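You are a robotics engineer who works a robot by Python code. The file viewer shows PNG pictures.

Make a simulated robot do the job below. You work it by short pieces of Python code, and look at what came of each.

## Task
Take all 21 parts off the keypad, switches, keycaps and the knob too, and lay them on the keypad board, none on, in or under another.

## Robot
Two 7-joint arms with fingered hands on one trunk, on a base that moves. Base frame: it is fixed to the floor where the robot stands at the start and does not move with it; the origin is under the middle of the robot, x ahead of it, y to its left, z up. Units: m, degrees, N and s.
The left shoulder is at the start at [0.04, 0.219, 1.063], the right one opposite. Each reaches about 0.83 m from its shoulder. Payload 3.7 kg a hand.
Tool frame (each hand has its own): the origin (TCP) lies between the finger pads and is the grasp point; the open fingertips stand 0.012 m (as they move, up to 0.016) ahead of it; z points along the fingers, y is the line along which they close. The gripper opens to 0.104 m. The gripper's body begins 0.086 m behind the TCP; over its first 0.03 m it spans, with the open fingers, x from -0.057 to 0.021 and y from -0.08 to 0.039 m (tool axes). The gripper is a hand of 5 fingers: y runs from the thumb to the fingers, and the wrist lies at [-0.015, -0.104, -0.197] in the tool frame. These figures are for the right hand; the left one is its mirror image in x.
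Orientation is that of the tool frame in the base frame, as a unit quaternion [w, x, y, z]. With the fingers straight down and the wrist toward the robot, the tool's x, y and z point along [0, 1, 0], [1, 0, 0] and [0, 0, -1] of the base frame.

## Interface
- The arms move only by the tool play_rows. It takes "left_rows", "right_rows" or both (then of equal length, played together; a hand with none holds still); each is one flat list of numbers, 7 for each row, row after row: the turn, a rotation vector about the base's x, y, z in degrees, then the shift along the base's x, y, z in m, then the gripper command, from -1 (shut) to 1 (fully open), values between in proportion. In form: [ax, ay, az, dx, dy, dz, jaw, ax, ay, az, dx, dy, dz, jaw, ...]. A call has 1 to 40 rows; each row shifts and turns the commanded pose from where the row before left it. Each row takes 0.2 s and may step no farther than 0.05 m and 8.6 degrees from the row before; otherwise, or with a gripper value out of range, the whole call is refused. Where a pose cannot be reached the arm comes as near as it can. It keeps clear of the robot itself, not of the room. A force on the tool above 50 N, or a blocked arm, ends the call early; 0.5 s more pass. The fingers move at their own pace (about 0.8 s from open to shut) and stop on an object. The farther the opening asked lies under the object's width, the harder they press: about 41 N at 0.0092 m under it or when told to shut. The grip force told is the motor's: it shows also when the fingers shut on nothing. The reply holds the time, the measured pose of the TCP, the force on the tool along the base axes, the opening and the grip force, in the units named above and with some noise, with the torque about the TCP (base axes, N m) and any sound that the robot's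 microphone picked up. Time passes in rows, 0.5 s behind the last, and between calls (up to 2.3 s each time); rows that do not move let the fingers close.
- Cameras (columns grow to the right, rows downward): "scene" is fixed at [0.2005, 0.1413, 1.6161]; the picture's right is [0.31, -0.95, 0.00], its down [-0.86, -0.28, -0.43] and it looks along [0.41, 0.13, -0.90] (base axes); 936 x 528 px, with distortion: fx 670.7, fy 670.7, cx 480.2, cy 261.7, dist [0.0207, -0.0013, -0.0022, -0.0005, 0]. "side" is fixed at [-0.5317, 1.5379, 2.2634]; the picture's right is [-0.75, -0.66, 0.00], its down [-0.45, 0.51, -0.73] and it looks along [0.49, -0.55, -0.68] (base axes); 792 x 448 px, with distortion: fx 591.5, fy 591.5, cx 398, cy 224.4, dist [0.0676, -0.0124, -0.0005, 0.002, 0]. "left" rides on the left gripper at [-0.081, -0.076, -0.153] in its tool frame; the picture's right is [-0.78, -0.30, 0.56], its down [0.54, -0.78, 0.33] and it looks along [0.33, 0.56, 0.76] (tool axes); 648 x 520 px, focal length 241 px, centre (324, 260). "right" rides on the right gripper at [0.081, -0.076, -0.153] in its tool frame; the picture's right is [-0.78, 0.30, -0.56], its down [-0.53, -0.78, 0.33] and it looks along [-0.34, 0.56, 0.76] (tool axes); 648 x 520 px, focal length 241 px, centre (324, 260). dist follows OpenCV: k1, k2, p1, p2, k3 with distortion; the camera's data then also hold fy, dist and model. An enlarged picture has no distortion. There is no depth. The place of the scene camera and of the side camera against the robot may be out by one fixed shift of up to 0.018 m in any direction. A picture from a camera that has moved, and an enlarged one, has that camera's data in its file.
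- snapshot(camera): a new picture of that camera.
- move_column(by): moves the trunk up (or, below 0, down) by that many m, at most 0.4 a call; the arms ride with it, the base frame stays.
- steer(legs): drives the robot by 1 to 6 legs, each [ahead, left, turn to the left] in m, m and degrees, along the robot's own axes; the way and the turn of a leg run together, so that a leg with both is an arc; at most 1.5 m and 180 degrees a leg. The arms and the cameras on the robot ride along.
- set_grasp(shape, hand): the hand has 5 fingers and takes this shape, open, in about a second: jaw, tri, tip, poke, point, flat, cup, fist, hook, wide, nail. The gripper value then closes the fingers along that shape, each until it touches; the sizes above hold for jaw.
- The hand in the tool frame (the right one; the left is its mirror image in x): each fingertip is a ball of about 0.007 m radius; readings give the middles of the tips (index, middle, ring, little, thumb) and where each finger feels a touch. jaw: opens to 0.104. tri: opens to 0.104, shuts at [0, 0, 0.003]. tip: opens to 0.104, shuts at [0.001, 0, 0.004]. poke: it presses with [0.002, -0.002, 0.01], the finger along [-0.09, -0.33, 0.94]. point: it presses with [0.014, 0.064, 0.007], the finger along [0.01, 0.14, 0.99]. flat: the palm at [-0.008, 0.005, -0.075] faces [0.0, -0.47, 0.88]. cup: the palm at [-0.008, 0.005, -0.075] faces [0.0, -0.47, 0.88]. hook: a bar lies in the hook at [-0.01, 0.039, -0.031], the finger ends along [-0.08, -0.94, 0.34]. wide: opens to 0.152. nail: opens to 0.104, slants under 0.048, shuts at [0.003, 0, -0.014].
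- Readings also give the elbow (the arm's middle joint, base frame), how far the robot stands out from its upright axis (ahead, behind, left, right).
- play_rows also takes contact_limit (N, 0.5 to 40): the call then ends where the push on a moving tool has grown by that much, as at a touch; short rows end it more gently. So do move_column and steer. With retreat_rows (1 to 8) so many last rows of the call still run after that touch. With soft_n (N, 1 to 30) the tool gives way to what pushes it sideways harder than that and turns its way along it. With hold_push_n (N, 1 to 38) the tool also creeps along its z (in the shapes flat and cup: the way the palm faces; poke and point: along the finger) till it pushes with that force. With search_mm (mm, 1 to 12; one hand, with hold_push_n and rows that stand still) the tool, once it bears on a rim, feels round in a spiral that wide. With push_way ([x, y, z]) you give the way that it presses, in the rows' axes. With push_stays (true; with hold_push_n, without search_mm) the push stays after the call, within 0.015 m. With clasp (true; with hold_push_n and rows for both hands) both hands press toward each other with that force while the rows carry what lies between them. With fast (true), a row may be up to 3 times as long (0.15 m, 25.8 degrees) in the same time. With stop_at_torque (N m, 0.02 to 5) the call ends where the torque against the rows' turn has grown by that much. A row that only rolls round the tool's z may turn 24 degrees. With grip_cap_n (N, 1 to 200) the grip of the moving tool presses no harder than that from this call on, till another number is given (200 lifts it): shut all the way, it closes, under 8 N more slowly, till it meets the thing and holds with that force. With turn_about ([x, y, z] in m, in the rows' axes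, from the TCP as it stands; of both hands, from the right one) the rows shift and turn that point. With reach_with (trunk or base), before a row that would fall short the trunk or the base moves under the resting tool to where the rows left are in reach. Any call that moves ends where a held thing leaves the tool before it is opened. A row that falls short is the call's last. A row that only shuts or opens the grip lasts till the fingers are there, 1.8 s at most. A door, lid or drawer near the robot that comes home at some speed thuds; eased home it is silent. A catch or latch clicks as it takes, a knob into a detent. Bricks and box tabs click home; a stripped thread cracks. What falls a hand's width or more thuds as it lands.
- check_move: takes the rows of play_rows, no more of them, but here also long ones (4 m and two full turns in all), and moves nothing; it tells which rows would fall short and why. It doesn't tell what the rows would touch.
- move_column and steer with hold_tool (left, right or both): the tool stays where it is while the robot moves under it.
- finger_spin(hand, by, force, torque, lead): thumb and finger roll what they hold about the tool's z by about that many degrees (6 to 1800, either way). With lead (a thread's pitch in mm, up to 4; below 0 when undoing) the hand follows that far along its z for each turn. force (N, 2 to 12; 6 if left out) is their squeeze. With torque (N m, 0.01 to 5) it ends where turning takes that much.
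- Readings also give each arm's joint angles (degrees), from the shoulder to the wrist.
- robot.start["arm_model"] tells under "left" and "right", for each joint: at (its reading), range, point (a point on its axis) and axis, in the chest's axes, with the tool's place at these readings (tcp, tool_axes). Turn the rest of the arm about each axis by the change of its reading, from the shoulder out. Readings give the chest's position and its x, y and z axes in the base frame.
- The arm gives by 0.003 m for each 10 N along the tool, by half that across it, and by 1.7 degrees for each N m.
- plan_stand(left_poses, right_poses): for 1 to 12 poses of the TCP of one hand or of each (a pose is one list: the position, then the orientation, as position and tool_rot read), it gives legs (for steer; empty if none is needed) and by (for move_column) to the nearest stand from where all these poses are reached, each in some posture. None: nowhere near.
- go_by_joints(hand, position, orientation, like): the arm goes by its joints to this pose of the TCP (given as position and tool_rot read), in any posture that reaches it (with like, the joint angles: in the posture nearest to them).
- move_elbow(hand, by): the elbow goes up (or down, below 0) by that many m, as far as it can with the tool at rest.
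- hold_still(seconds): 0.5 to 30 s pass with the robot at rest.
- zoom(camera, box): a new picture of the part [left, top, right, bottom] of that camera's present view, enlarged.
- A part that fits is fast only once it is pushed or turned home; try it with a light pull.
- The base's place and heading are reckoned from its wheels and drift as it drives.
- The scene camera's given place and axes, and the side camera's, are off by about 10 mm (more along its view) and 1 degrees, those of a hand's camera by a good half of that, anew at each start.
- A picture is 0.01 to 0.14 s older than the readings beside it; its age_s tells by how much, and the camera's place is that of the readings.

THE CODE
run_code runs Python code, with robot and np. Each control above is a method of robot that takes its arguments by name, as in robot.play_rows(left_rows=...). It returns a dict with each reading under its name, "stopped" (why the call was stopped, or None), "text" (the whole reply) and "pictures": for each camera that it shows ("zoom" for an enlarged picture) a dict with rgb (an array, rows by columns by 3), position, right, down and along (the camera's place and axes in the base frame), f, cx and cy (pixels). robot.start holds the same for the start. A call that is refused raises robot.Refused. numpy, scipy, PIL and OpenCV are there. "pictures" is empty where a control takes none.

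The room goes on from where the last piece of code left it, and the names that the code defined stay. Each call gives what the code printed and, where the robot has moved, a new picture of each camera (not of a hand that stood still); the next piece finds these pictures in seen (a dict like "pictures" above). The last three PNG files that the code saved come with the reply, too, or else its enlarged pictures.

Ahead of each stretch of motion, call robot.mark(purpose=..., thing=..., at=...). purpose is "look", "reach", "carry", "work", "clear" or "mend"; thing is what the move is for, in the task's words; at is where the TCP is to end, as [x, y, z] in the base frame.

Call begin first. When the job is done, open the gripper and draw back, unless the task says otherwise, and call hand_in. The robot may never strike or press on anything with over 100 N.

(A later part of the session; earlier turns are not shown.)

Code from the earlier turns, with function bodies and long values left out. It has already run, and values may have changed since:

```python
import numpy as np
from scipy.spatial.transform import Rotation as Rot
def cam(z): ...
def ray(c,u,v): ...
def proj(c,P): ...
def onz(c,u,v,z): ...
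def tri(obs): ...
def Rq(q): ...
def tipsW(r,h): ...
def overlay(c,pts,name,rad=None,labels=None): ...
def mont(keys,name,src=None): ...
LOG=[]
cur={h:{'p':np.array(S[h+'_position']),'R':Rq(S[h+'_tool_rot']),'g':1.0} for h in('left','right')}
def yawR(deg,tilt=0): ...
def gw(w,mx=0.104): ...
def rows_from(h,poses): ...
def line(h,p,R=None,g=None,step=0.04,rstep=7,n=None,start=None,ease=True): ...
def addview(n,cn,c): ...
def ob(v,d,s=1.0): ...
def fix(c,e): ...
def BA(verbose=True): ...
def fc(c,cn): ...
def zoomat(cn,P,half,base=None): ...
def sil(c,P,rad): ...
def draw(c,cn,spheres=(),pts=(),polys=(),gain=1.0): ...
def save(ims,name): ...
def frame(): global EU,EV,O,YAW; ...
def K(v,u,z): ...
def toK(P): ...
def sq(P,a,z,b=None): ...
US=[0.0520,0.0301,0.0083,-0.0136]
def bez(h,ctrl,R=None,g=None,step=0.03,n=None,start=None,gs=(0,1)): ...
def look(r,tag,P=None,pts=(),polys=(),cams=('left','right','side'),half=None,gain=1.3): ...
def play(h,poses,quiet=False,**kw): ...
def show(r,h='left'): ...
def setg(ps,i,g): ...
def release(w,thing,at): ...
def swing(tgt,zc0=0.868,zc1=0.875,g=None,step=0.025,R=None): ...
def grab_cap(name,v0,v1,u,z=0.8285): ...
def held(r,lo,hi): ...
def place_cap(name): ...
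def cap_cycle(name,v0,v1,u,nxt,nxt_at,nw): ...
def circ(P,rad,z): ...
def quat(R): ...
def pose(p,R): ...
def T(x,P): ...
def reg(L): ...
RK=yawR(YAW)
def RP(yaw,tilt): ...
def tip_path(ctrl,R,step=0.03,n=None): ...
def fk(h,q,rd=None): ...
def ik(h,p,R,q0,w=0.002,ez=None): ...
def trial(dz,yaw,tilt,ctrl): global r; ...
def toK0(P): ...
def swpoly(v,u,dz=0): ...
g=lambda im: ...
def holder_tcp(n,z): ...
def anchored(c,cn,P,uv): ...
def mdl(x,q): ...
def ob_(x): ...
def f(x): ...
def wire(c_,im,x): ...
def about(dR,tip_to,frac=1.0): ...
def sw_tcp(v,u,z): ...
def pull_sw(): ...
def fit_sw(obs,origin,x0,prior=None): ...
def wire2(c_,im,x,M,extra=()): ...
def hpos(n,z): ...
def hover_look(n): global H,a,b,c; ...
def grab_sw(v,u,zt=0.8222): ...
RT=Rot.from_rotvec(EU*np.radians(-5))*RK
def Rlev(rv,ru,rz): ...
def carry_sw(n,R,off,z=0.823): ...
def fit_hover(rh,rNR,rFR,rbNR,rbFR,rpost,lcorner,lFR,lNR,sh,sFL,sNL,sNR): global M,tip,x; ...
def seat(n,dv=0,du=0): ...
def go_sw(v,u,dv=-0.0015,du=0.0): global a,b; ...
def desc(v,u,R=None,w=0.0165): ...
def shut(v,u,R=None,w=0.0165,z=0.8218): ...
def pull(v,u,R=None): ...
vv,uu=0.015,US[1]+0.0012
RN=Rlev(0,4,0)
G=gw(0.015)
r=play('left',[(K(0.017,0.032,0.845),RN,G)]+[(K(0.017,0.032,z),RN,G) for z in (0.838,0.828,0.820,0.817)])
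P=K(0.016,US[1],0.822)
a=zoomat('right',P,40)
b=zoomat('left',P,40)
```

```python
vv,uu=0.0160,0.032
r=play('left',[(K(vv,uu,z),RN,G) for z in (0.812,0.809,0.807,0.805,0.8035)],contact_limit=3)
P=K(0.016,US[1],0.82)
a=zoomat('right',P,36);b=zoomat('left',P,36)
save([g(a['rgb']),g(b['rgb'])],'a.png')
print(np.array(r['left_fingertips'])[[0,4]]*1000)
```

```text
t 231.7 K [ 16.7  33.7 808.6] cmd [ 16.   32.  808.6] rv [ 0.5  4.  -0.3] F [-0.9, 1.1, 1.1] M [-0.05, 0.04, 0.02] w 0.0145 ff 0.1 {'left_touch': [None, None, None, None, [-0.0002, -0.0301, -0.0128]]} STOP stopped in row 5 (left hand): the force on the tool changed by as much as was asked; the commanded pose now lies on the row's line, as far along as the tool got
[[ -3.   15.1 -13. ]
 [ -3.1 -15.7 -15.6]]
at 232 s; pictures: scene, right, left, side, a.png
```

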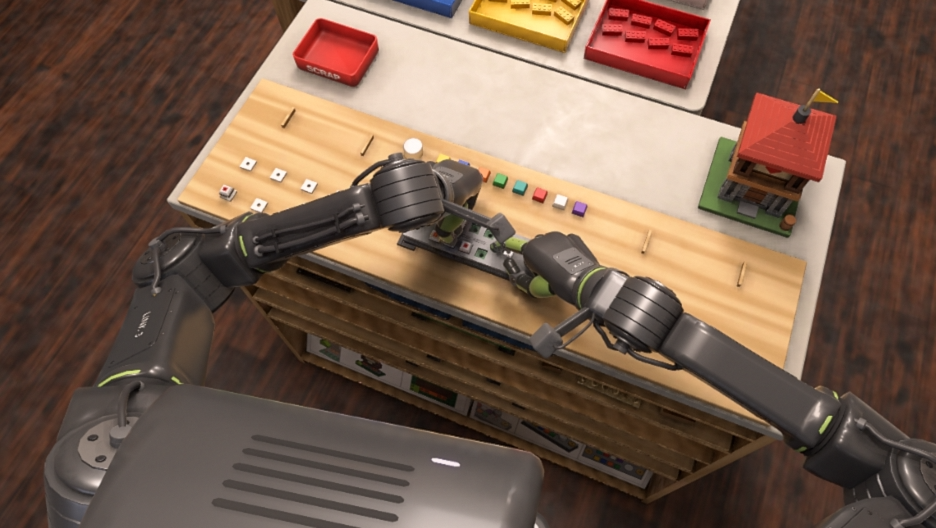

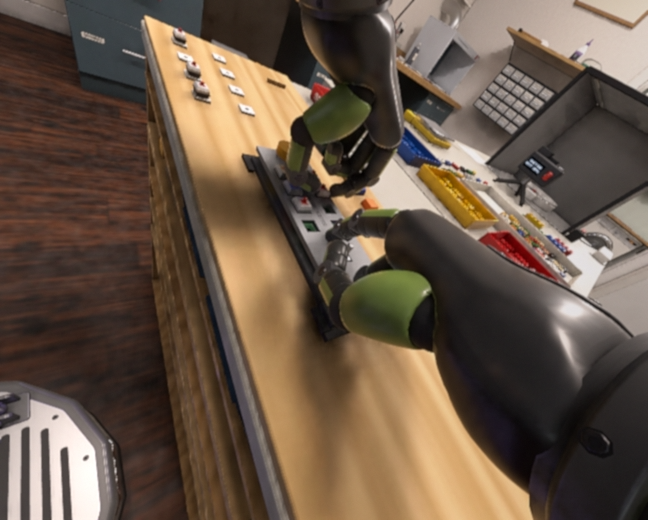

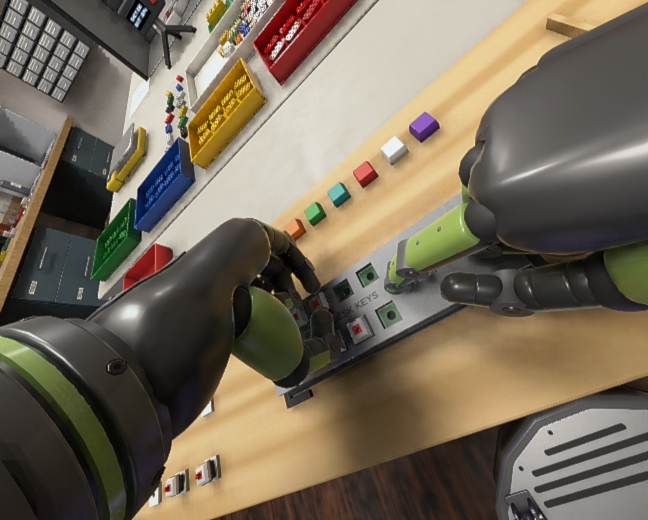

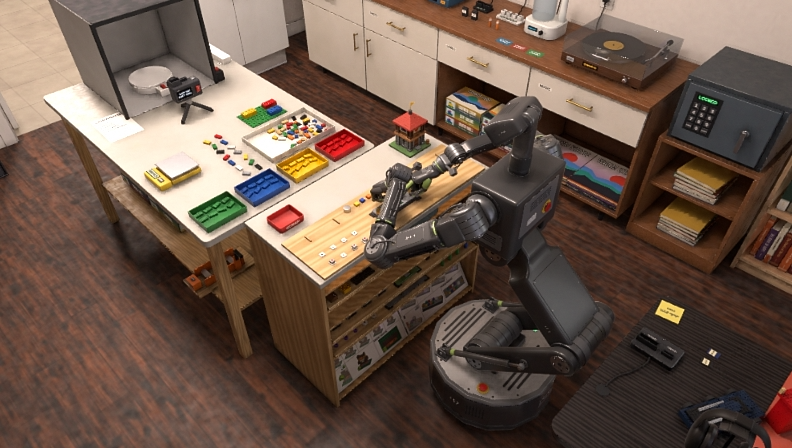

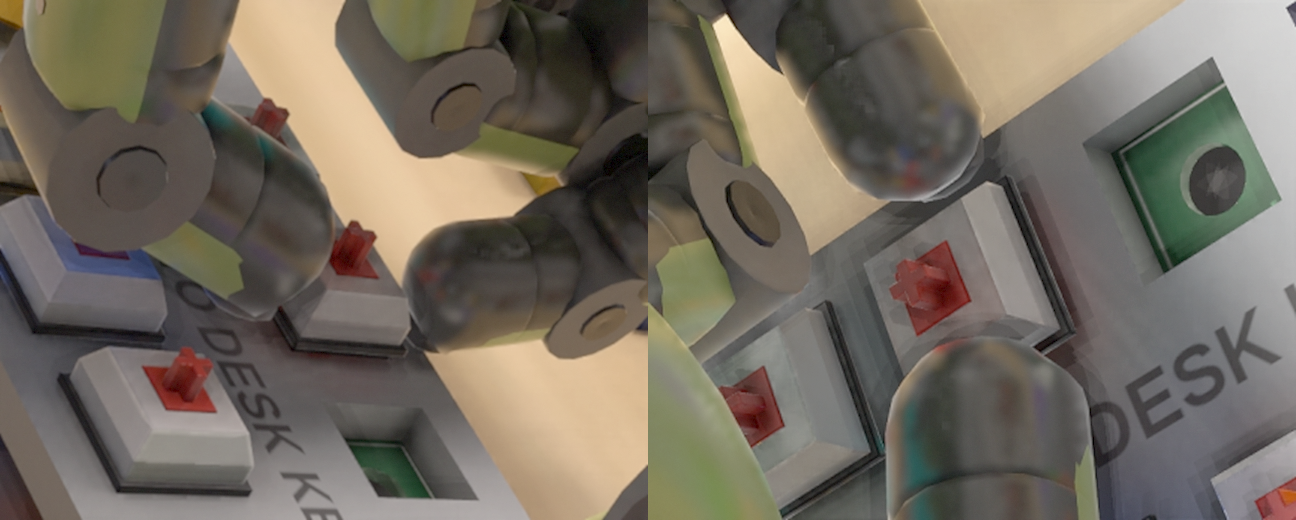

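```python
z=0.8062
r=play('left',[(K(vv+0.0005,uu,0.8075),RN,gw(0.011)),(K(vv+0.0005,uu,z),RN,gw(0.011))]+[(K(vv+0.0005,uu,z),RN,-1)]*4,grip_cap_n=9)
if r['stopped']:
    r=play('left',[(K(vv+0.0005,uu,z),RN,-1)]*3,grip_cap_n=9)
P=K(0.016,US[1],0.82)
a=zoomat('right',P,36);b=zoomat('left',P,36)
save([g(a['rgb']),g(b['rgb'])],'a.png')
print(np.array(r['left_fingertips'])[[0,4]]*1000)
```

```text
t 233.6 K [ 18.4  33.2 807.4] cmd [ 16.5  32.  806.2] rv [ 0.5  3.9 -0.1] F [1.6, -0.7, 3.5] M [-0.01, 0.06, -0.01] w 0.0024 ff 4.7 {'left_touch': [None, None, None, None, [-0.0009, -0.0324, -0.0144]], 'heard': 'snap'} 
[[ -5.1   5.2 -16.5]
 [ -3.2  -6.1 -17.7]]
at 234 s; pictures: scene, right, left, side, a.png
```

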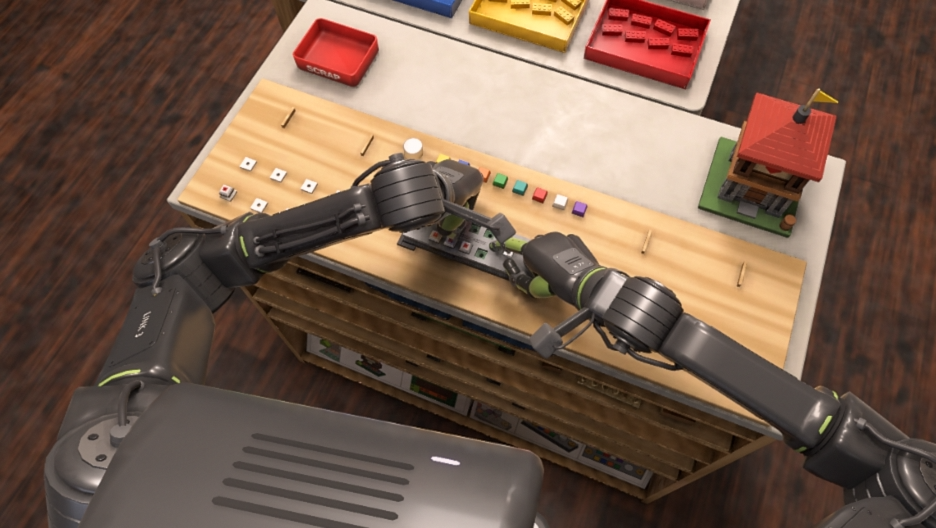

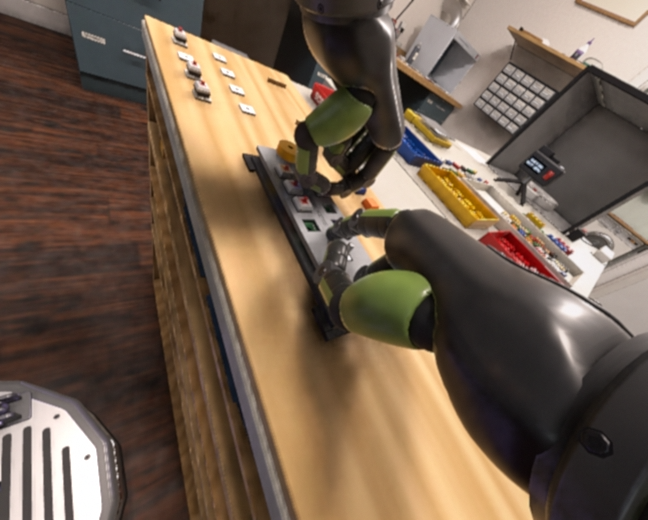

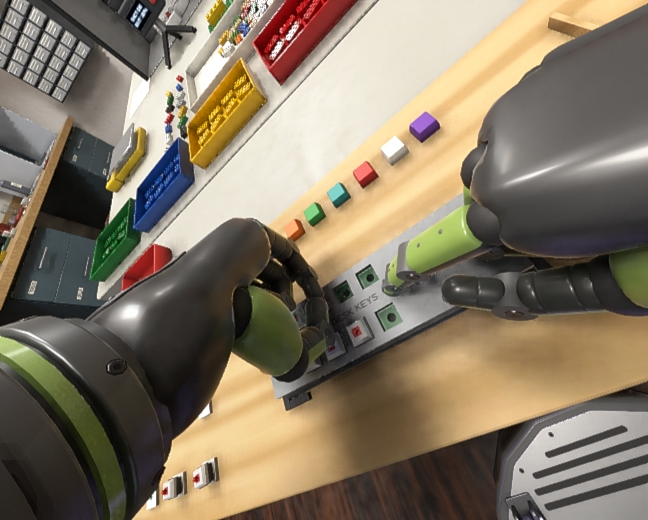

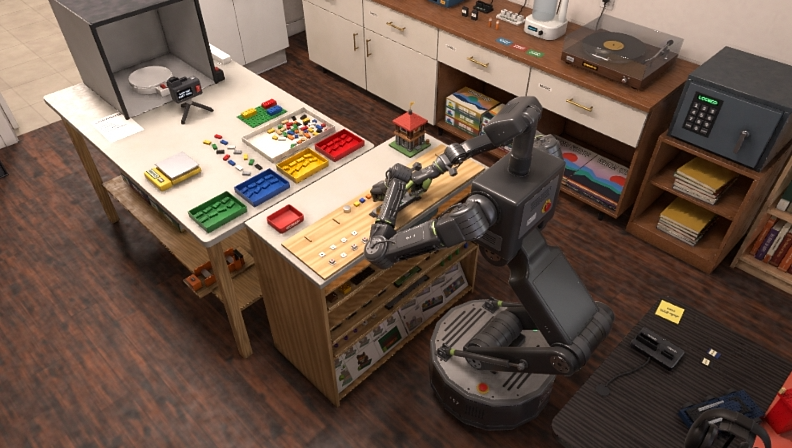

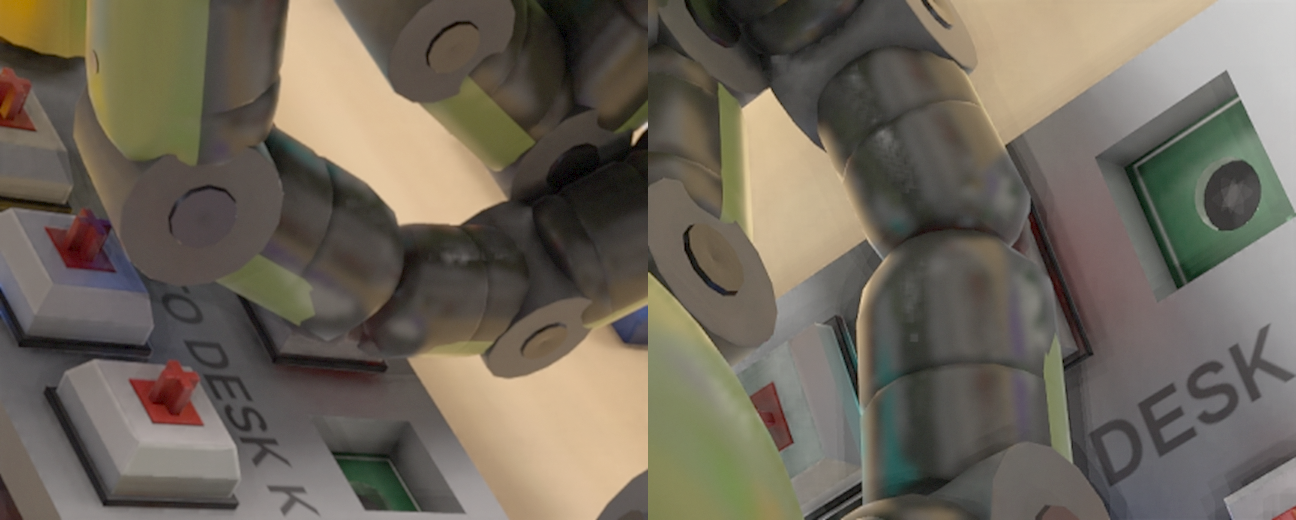

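```python
RY=Rlev(0,0,-15)
vv,uu=0.0168,0.0332
robot.mark(purpose='mend',thing='switch',at=list(K(vv,uu,0.805)))
G=gw(0.0145)
ps=[(K(0.0165,0.032,0.811),Rlev(0,3.5,-1),G),(K(0.0165,0.0325,0.8145),Rlev(0,2.5,-6),G),(K(vv,uu,0.815),Rlev(0,1,-12),G),(K(vv,uu,0.8135),RY,G),(K(vv,uu,0.8125),RY,G)]
print(robot.check_move(left_rows=rows_from('left',ps+[(K(vv,uu,0.803),RY,G)]))['text'].split('\n')[0])
r=play('left',ps)
print(np.array(r['left_fingertips'])[[0,4]]*1000)
P=K(0.016,US[1],0.82)
a=zoomat('right',P,40);b=zoomat('left',P,40)
save([g(a['rgb']),draw(b,'left',polys=swpoly(0.016,US[1]),gain=1.6)],'a.png')
```

```text
every row is in reach
t 235.1 K [ 17.   34.8 812.5] cmd [ 16.8  33.2 812.5] rv [ -0.1   0.1 -15.3] F [0.4, 0.4, 0.1] M [0.01, -0.02, -0.04] w 0.0142 ff 0.0 {} 
[[ -3.1  14.2 -14. ]
 [ -3.4 -15.  -15.4]]
at 235 s; pictures: scene, left, side, a.png
```

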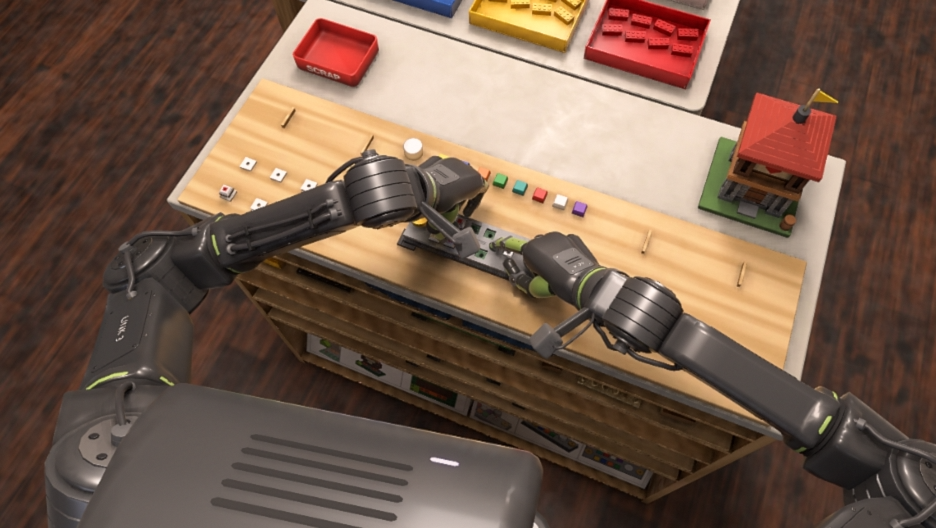

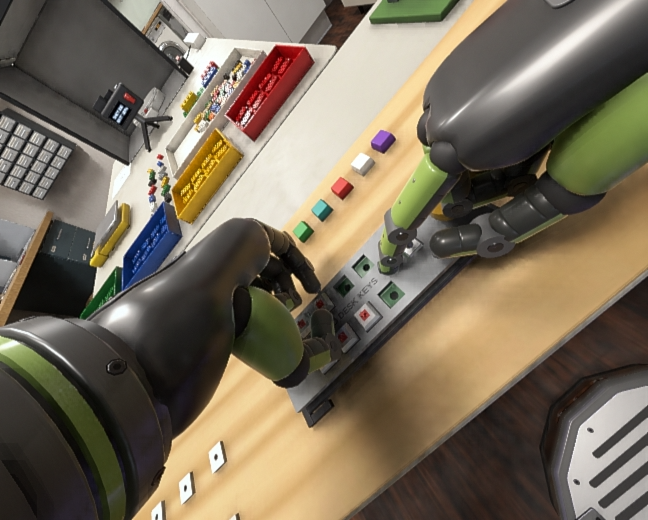

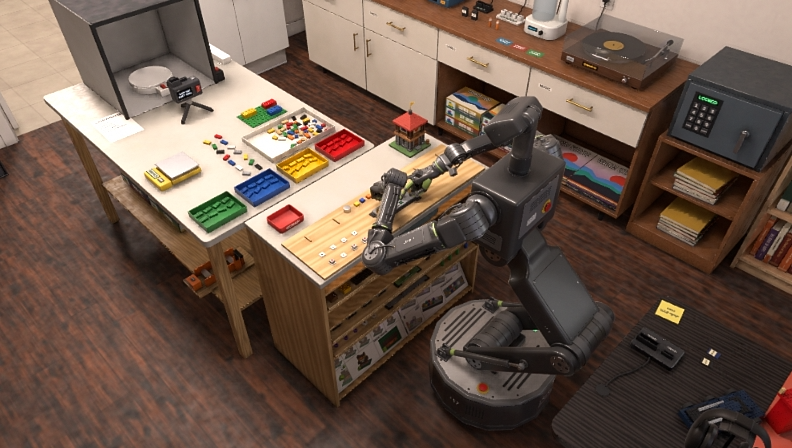

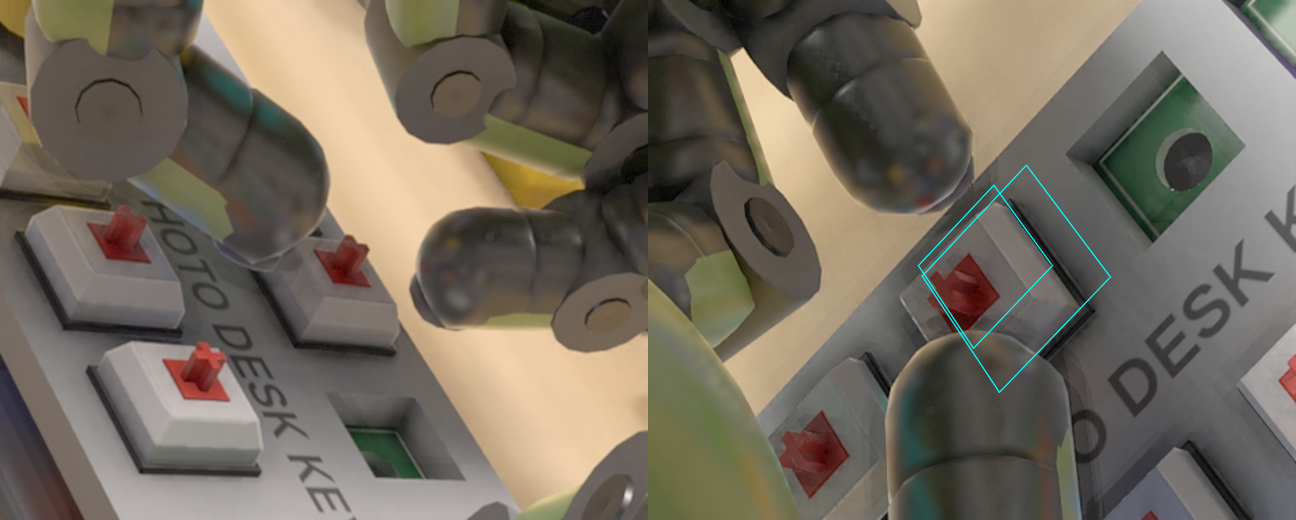

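```python
vv,uu=0.0160,0.0338
r=play('left',[(K(vv,uu,z),RY,G) for z in (0.809,0.807,0.805,0.8035)],contact_limit=3)
P=K(0.016,US[1],0.82)
a=zoomat('right',P,36);b=zoomat('left',P,36)
save([g(a['rgb']),g(b['rgb'])],'a.png')
print(np.array(r['left_fingertips'])[[0,4]]*1000)
```

```text
t 236.2 K [ 15.6  35.2 809.2] cmd [ 16.   33.8 809.2] rv [ -0.1   0.1 -15.2] F [-0.3, -0.6, -0.6] M [0.01, 0.01, 0.02] w 0.0142 ff 0.1 {'left_touch': [[-0.0058, 0.0094, -0.008], None, None, None, None]} STOP stopped in row 3 (left hand): the force on the tool changed by as much as was asked; the commanded pose now lies on the row's line, as far along as the tool got
[[ -3.5  14.8 -13.6]
 [ -3.4 -15.  -15.4]]
at 236 s; pictures: scene, right, left, side, a.png
```

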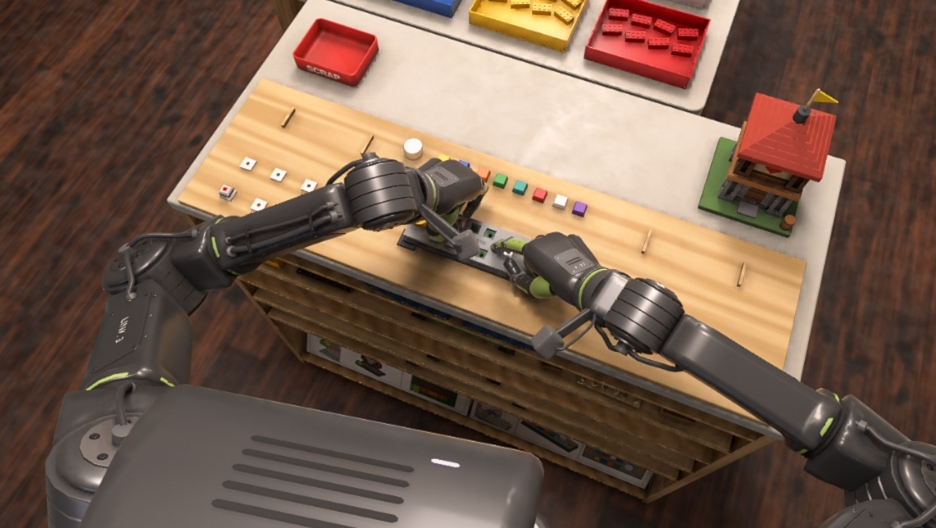

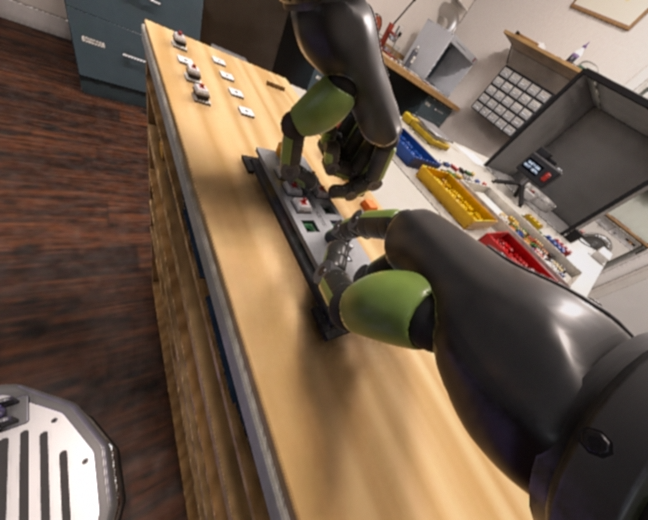

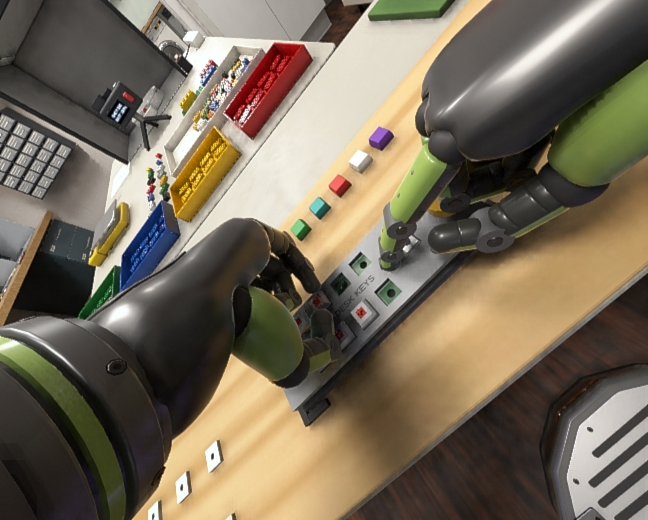

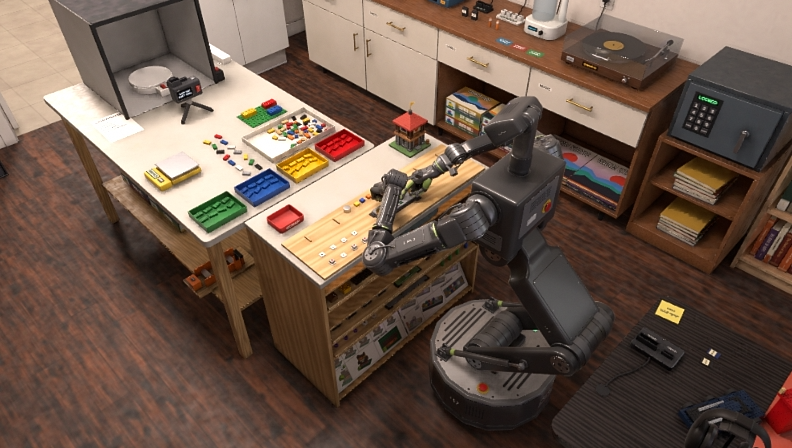

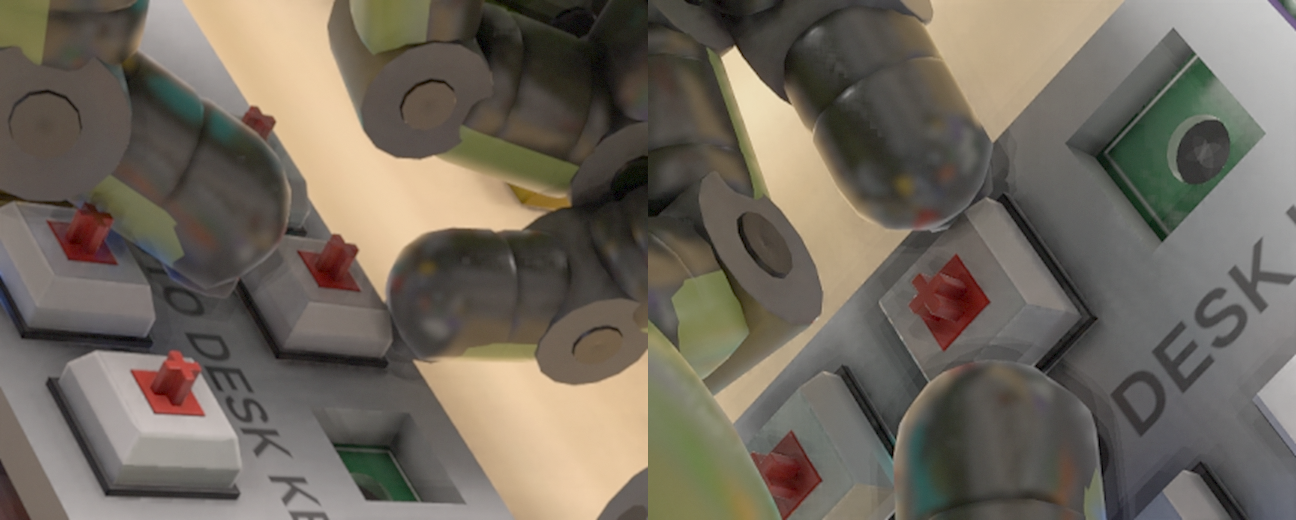

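```python
vv,uu=0.0185,0.0348
r=play('left',[(K(vv-0.0005,uu,0.809),RY,G)]+[(K(vv,uu,z),RY,G) for z in (0.8075,0.806,0.8045,0.803)],contact_limit=4)
P=K(0.016,US[1],0.82)
a=zoomat('right',P,36);b=zoomat('left',P,36)
save([g(a['rgb']),g(b['rgb'])],'a.png')
def touchK(r,h='left'):
    R=Rq(r[h+'_tool_rot']);p=np.array(r[h+'_position'])
    ft=np.array(r[h+'_fingertips'])
    print('tips',[np.round(toK(p+R.apply(ft[k]))*1000,1).tolist() for k in (0,4)],'touch',[(k,np.round(toK(p+R.apply(np.array(x)))*1000,1).tolist()) for k,x in enumerate(r.get(h+'_touch') or []) if x is not None])
touchK(r)
```

```text
t 237.8 K [ 18.9  36.3 807. ] cmd [ 18.5  34.8 807. ] rv [ -0.2   0.2 -15.2] F [0.1, 0.2, 2.4] M [-0.01, 0.08, 0.01] w 0.0139 ff 0.1 {'left_touch': [None, None, None, None, [-0.0051, -0.0267, -0.0124]]} STOP stopped in row 5 (left hand): the force on the tool changed by as much as was asked; the commanded pose now lies on the row's line, as far along as the tool got
tips [[31.8, 29.4, 820.0], [4.1, 38.0, 822.1]] touch [(4, [-8.2, 38.4, 819.5])]
at 238 s; pictures: scene, side, a.png
```

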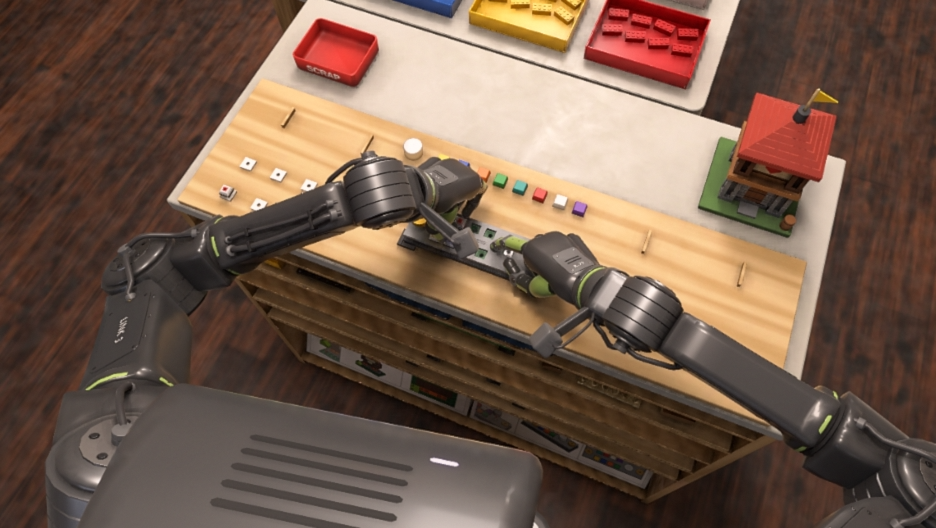

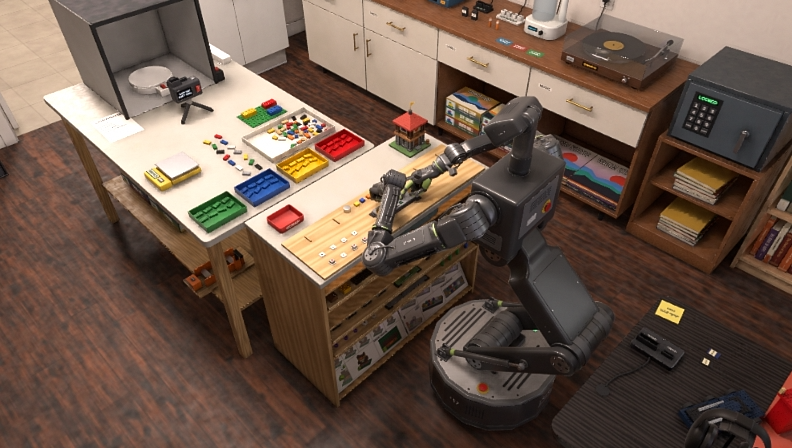

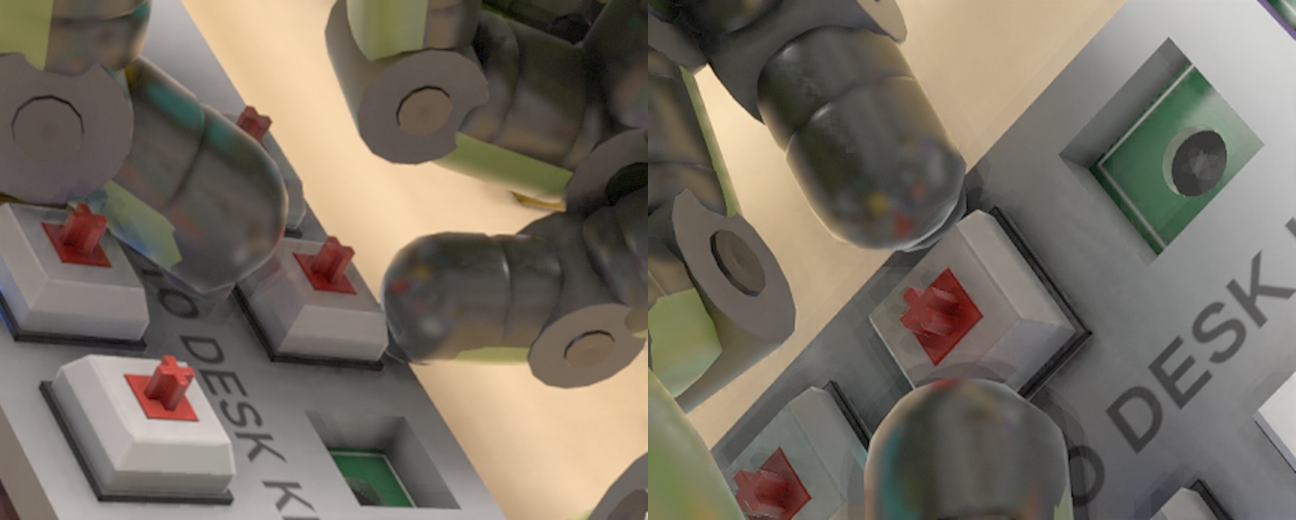

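```python
vv=0.018;z=0.8055
r=play('left',[(K(vv,uu,z),RY,G)]+[(K(vv,uu,z),RY,-1)]*4,grip_cap_n=18)
if r['stopped']:
    r=play('left',[(K(vv,uu,z),RY,-1)]*3,grip_cap_n=18)
touchK(r)
P=K(0.016,US[1],0.82)
a=zoomat('right',P,36);b=zoomat('left',P,36)
save([g(a['rgb']),g(b['rgb'])],'a.png')
```

```text
t 239.7 K [ 18.3  37.3 805.8] cmd [ 18.   34.8 805.5] rv [ -0.2   0.1 -15.2] F [1.4, -0.6, -0.4] M [-0.04, 0.03, 0.0] w 0.0065 ff 5.0 {'left_touch': [[-0.0037, 0.0067, -0.0107], None, None, None, [-0.0027, -0.0079, -0.0101]]} 
tips [[26.2, 30.8, 821.4], [8.7, 36.2, 822.8]] touch [(0, [23.8, 32.0, 816.5]), (4, [10.0, 36.8, 815.9])]
at 240 s; pictures: scene, right, left, side, a.png
```

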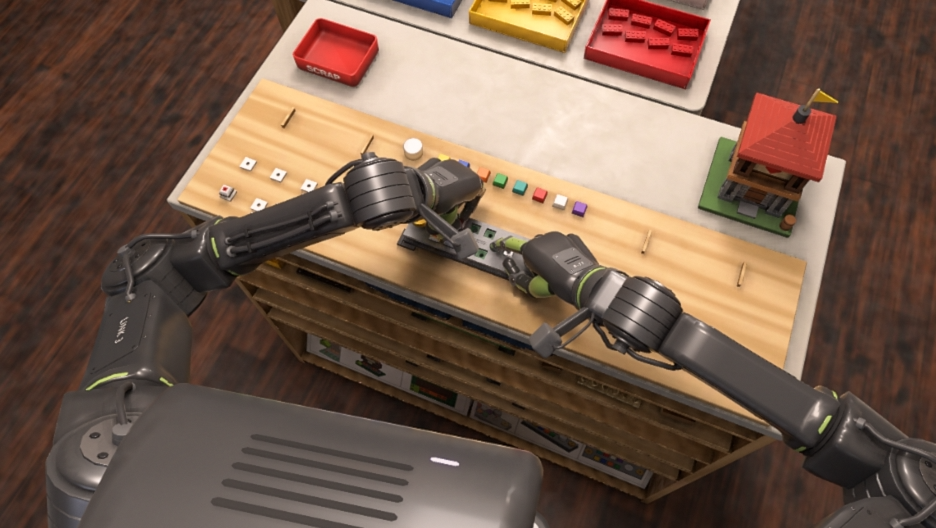

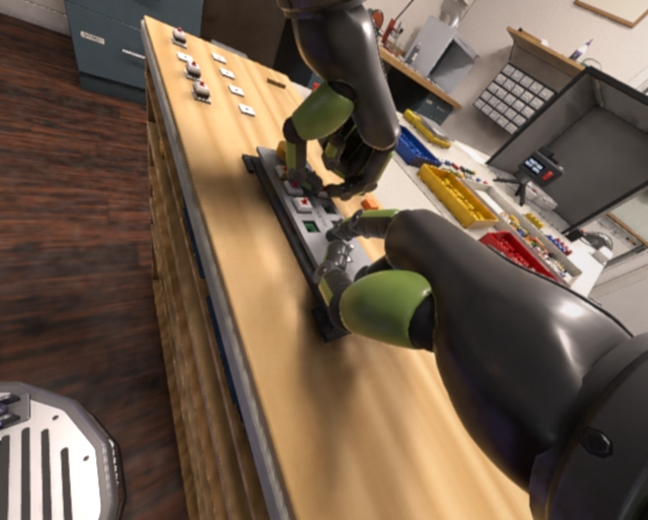

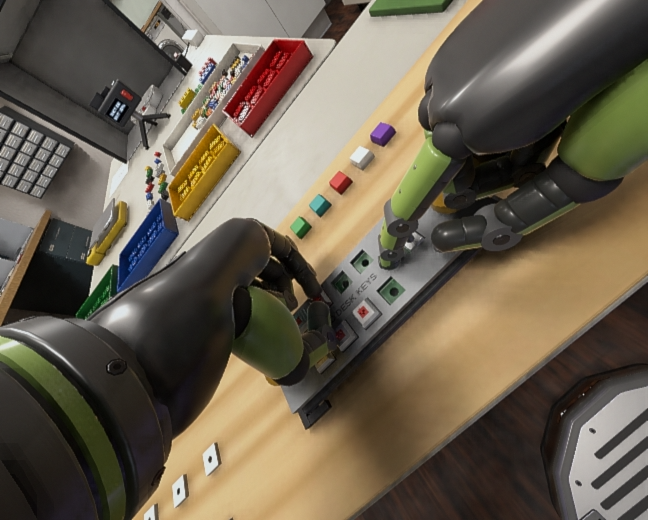

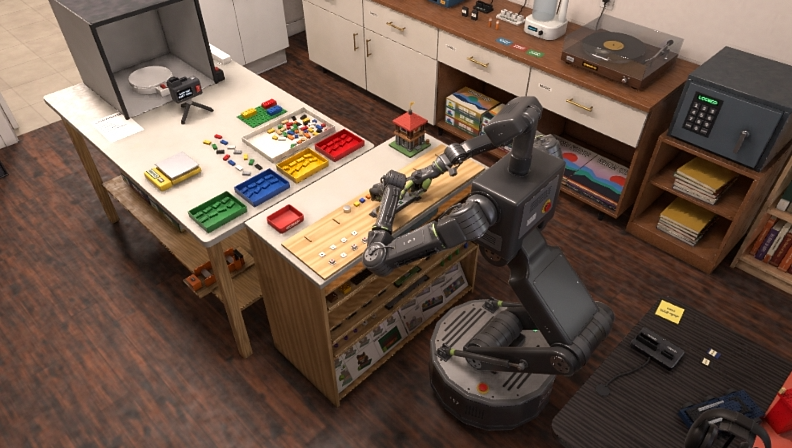

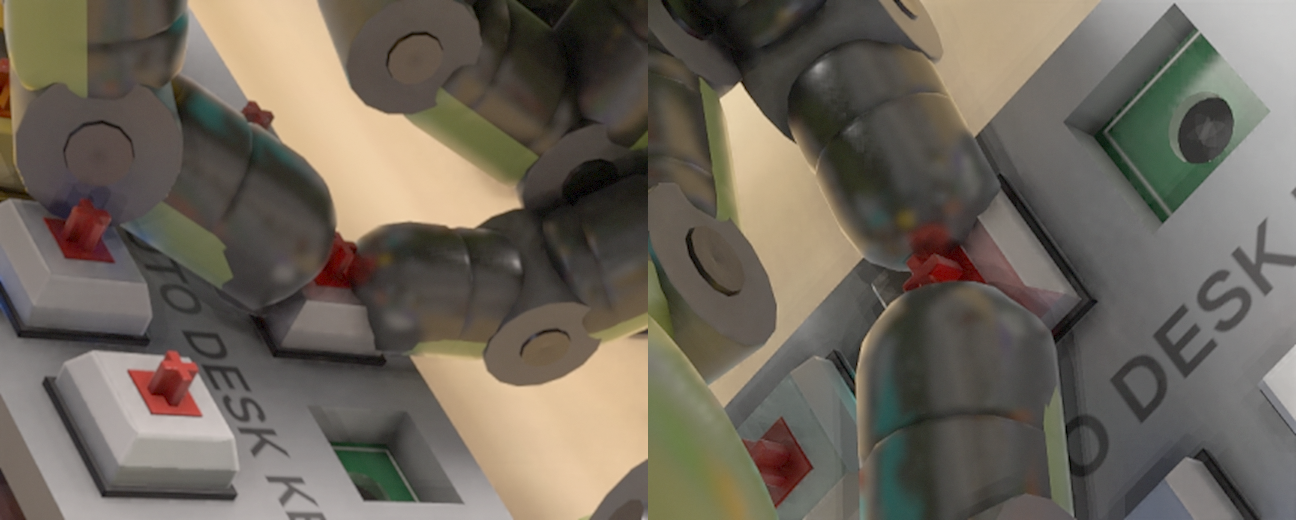

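```python
RY=Rot.from_rotvec(np.radians(-20)*np.array([0,0,1.]))*Rlev(0,3,0)
vv,uu=0.018,0.0345
G=gw(0.0145)
Rm=Rot.from_rotvec(np.radians(-17.5)*np.array([0,0,1.]))*Rlev(0,1.5,0)
r=play('left',[(K(vv,uu,0.8065),cur['left']['R'],G),(K(vv,uu,0.807),Rm,G),(K(vv,uu,0.807),RY,G),(K(vv,uu,0.805),RY,G),(K(vv,uu,0.8035),RY,G),(K(vv,uu,0.8025),RY,G)])
touchK(r)
P=K(0.016,US[1],0.82)
a=zoomat('right',P,36);b=zoomat('left',P,36)
save([g(a['rgb']),g(b['rgb'])],'a.png')
```

```text
t 241.4 K [ 18.5  35.  805.1] cmd [ 18.   34.5 802.5] rv [  0.6   2.9 -20.3] F [0.5, -0.8, 4.3] M [-0.01, 0.0, 0.0] w 0.014 ff 0.0 {'left_touch': [[-0.0064, 0.0091, -0.0088], None, None, None, [0.0013, -0.0096, -0.0096]], 'heard': 'pop'} 
tips [[30.4, 27.1, 819.0], [6.3, 36.4, 822.4]] touch [(0, [25.3, 25.7, 813.4]), (4, [10.5, 39.4, 815.2])]
at 241 s; pictures: scene, left, side, a.png
```

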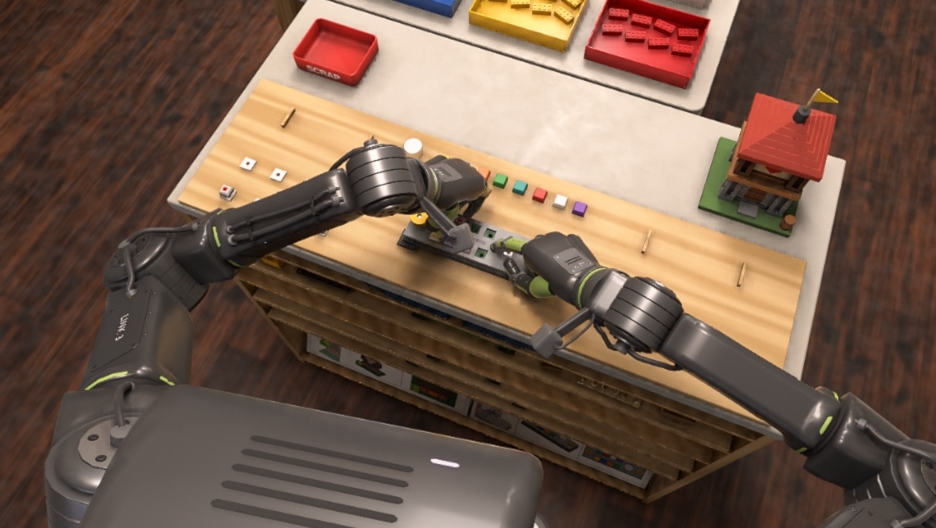

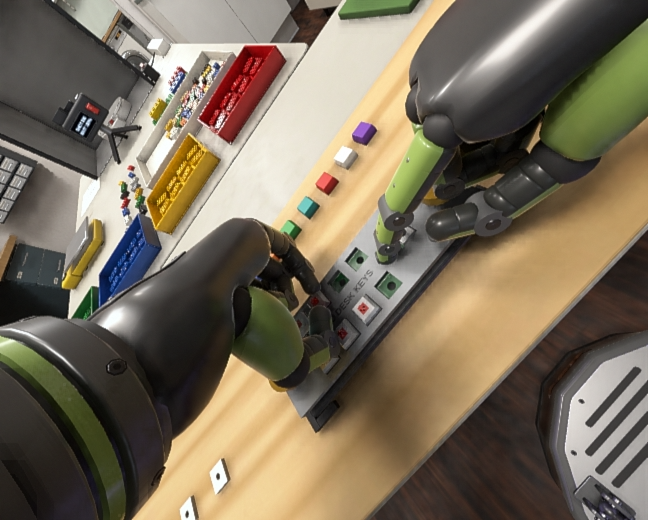

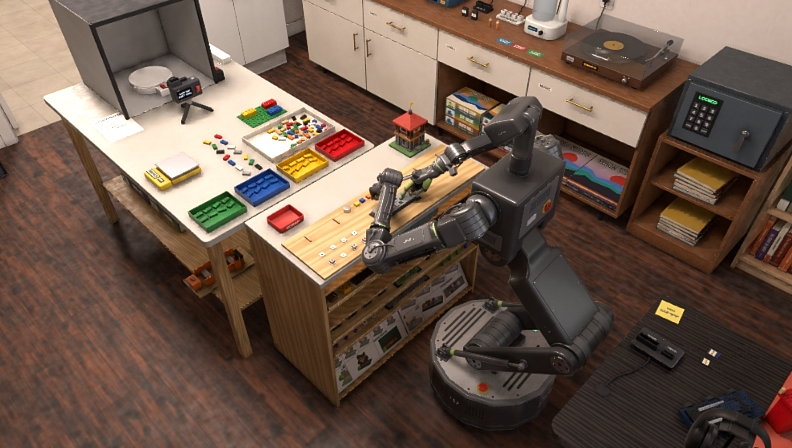

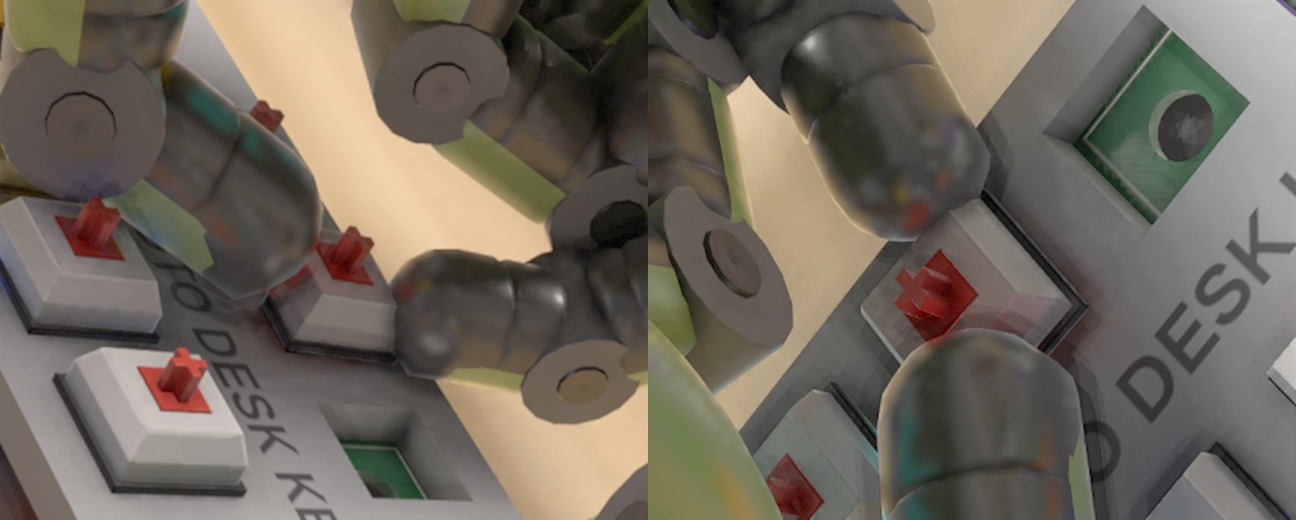

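```python
RY=Rot.from_rotvec(np.radians(-18)*np.array([0,0,1.]))*Rlev(0,2,0)
vv,uu=0.0172,0.0355
G=gw(0.0178)
r=play('left',[(K(vv,uu,0.806),RY,G),(K(vv,uu,0.8055),RY,G),(K(vv,uu,0.804),RY,G),(K(vv,uu,0.803),RY,G)])
touchK(r)
P=K(0.016,US[1],0.82)
a=zoomat('right',P,36);b=zoomat('left',P,36)
save([g(a['rgb']),g(b['rgb'])],'a.png')
```

```text
t 242.7 K [ 18.   37.2 805.9] cmd [ 17.2  35.5 803. ] rv [  0.4   2.3 -18.1] F [0.8, -1.2, 5.8] M [0.1, 0.19, 0.06] w 0.0197 ff 0.0 {'left_touch': [None, None, None, None, [0.0004, -0.033, -0.0142]]} 
tips [[32.5, 28.7, 820.4], [2.7, 39.7, 822.7]] touch [(4, [-12.7, 47.7, 821.4])]
at 243 s; pictures: scene, left, side, a.png
```

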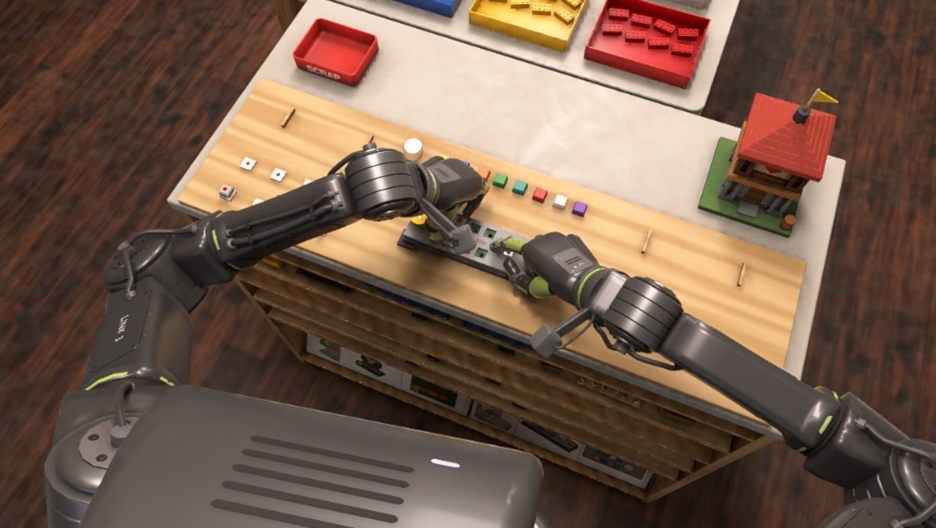

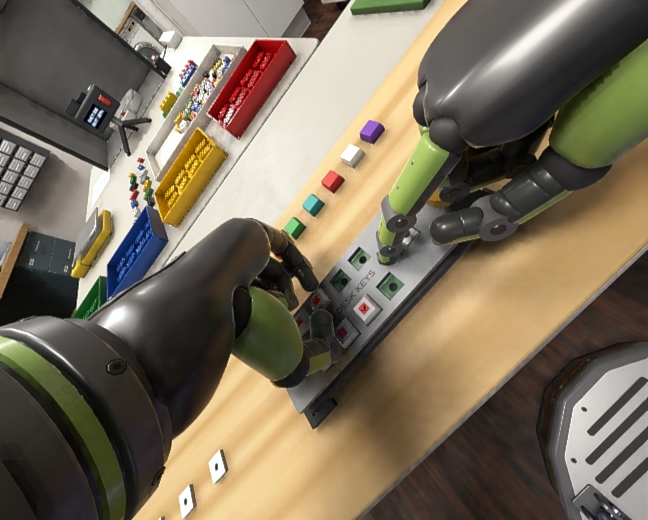

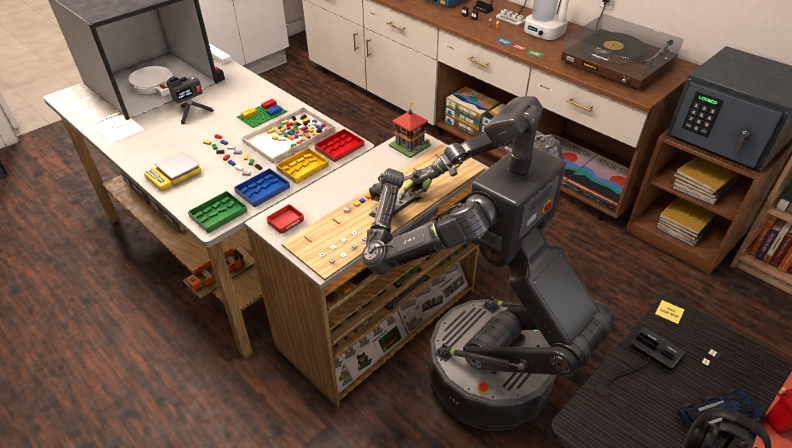

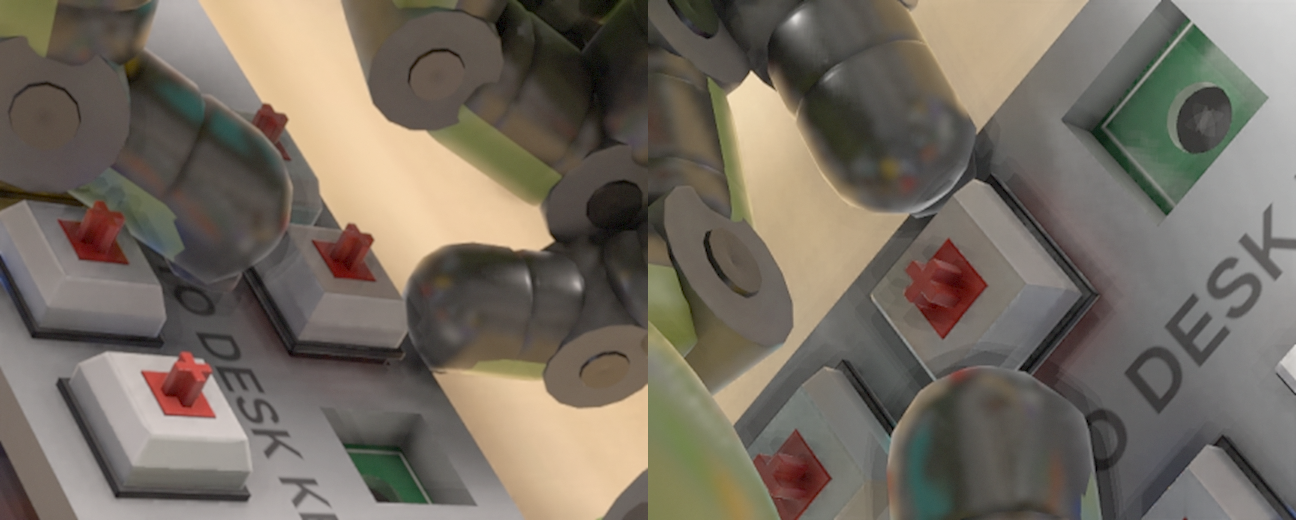

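```python
vv,uu=0.0172,0.0347;z=0.8035
r=play('left',[(K(vv,uu,z),RY,gw(0.0135))]+[(K(vv,uu,z),RY,-1)]*4,grip_cap_n=12)
if r['stopped']:
    r=play('left',[(K(vv,uu,z),RY,-1)]*3,grip_cap_n=12)
touchK(r)
P=K(0.016,US[1],0.82)
a=zoomat('right',P,36);b=zoomat('left',P,36)
save([g(a['rgb']),g(b['rgb'])],'a.png')
```

```text
t 244.5 K [ 16.2  36.5 805.5] cmd [ 17.2  34.7 803.5] rv [  0.4   1.9 -18.2] F [0.8, 0.7, 5.7] M [-0.01, -0.11, 0.05] w 0.0069 ff 4.8 {} 
tips [[24.4, 29.5, 820.4], [8.3, 36.3, 822.5]] touch []
at 245 s; pictures: scene, left, side, a.png
```

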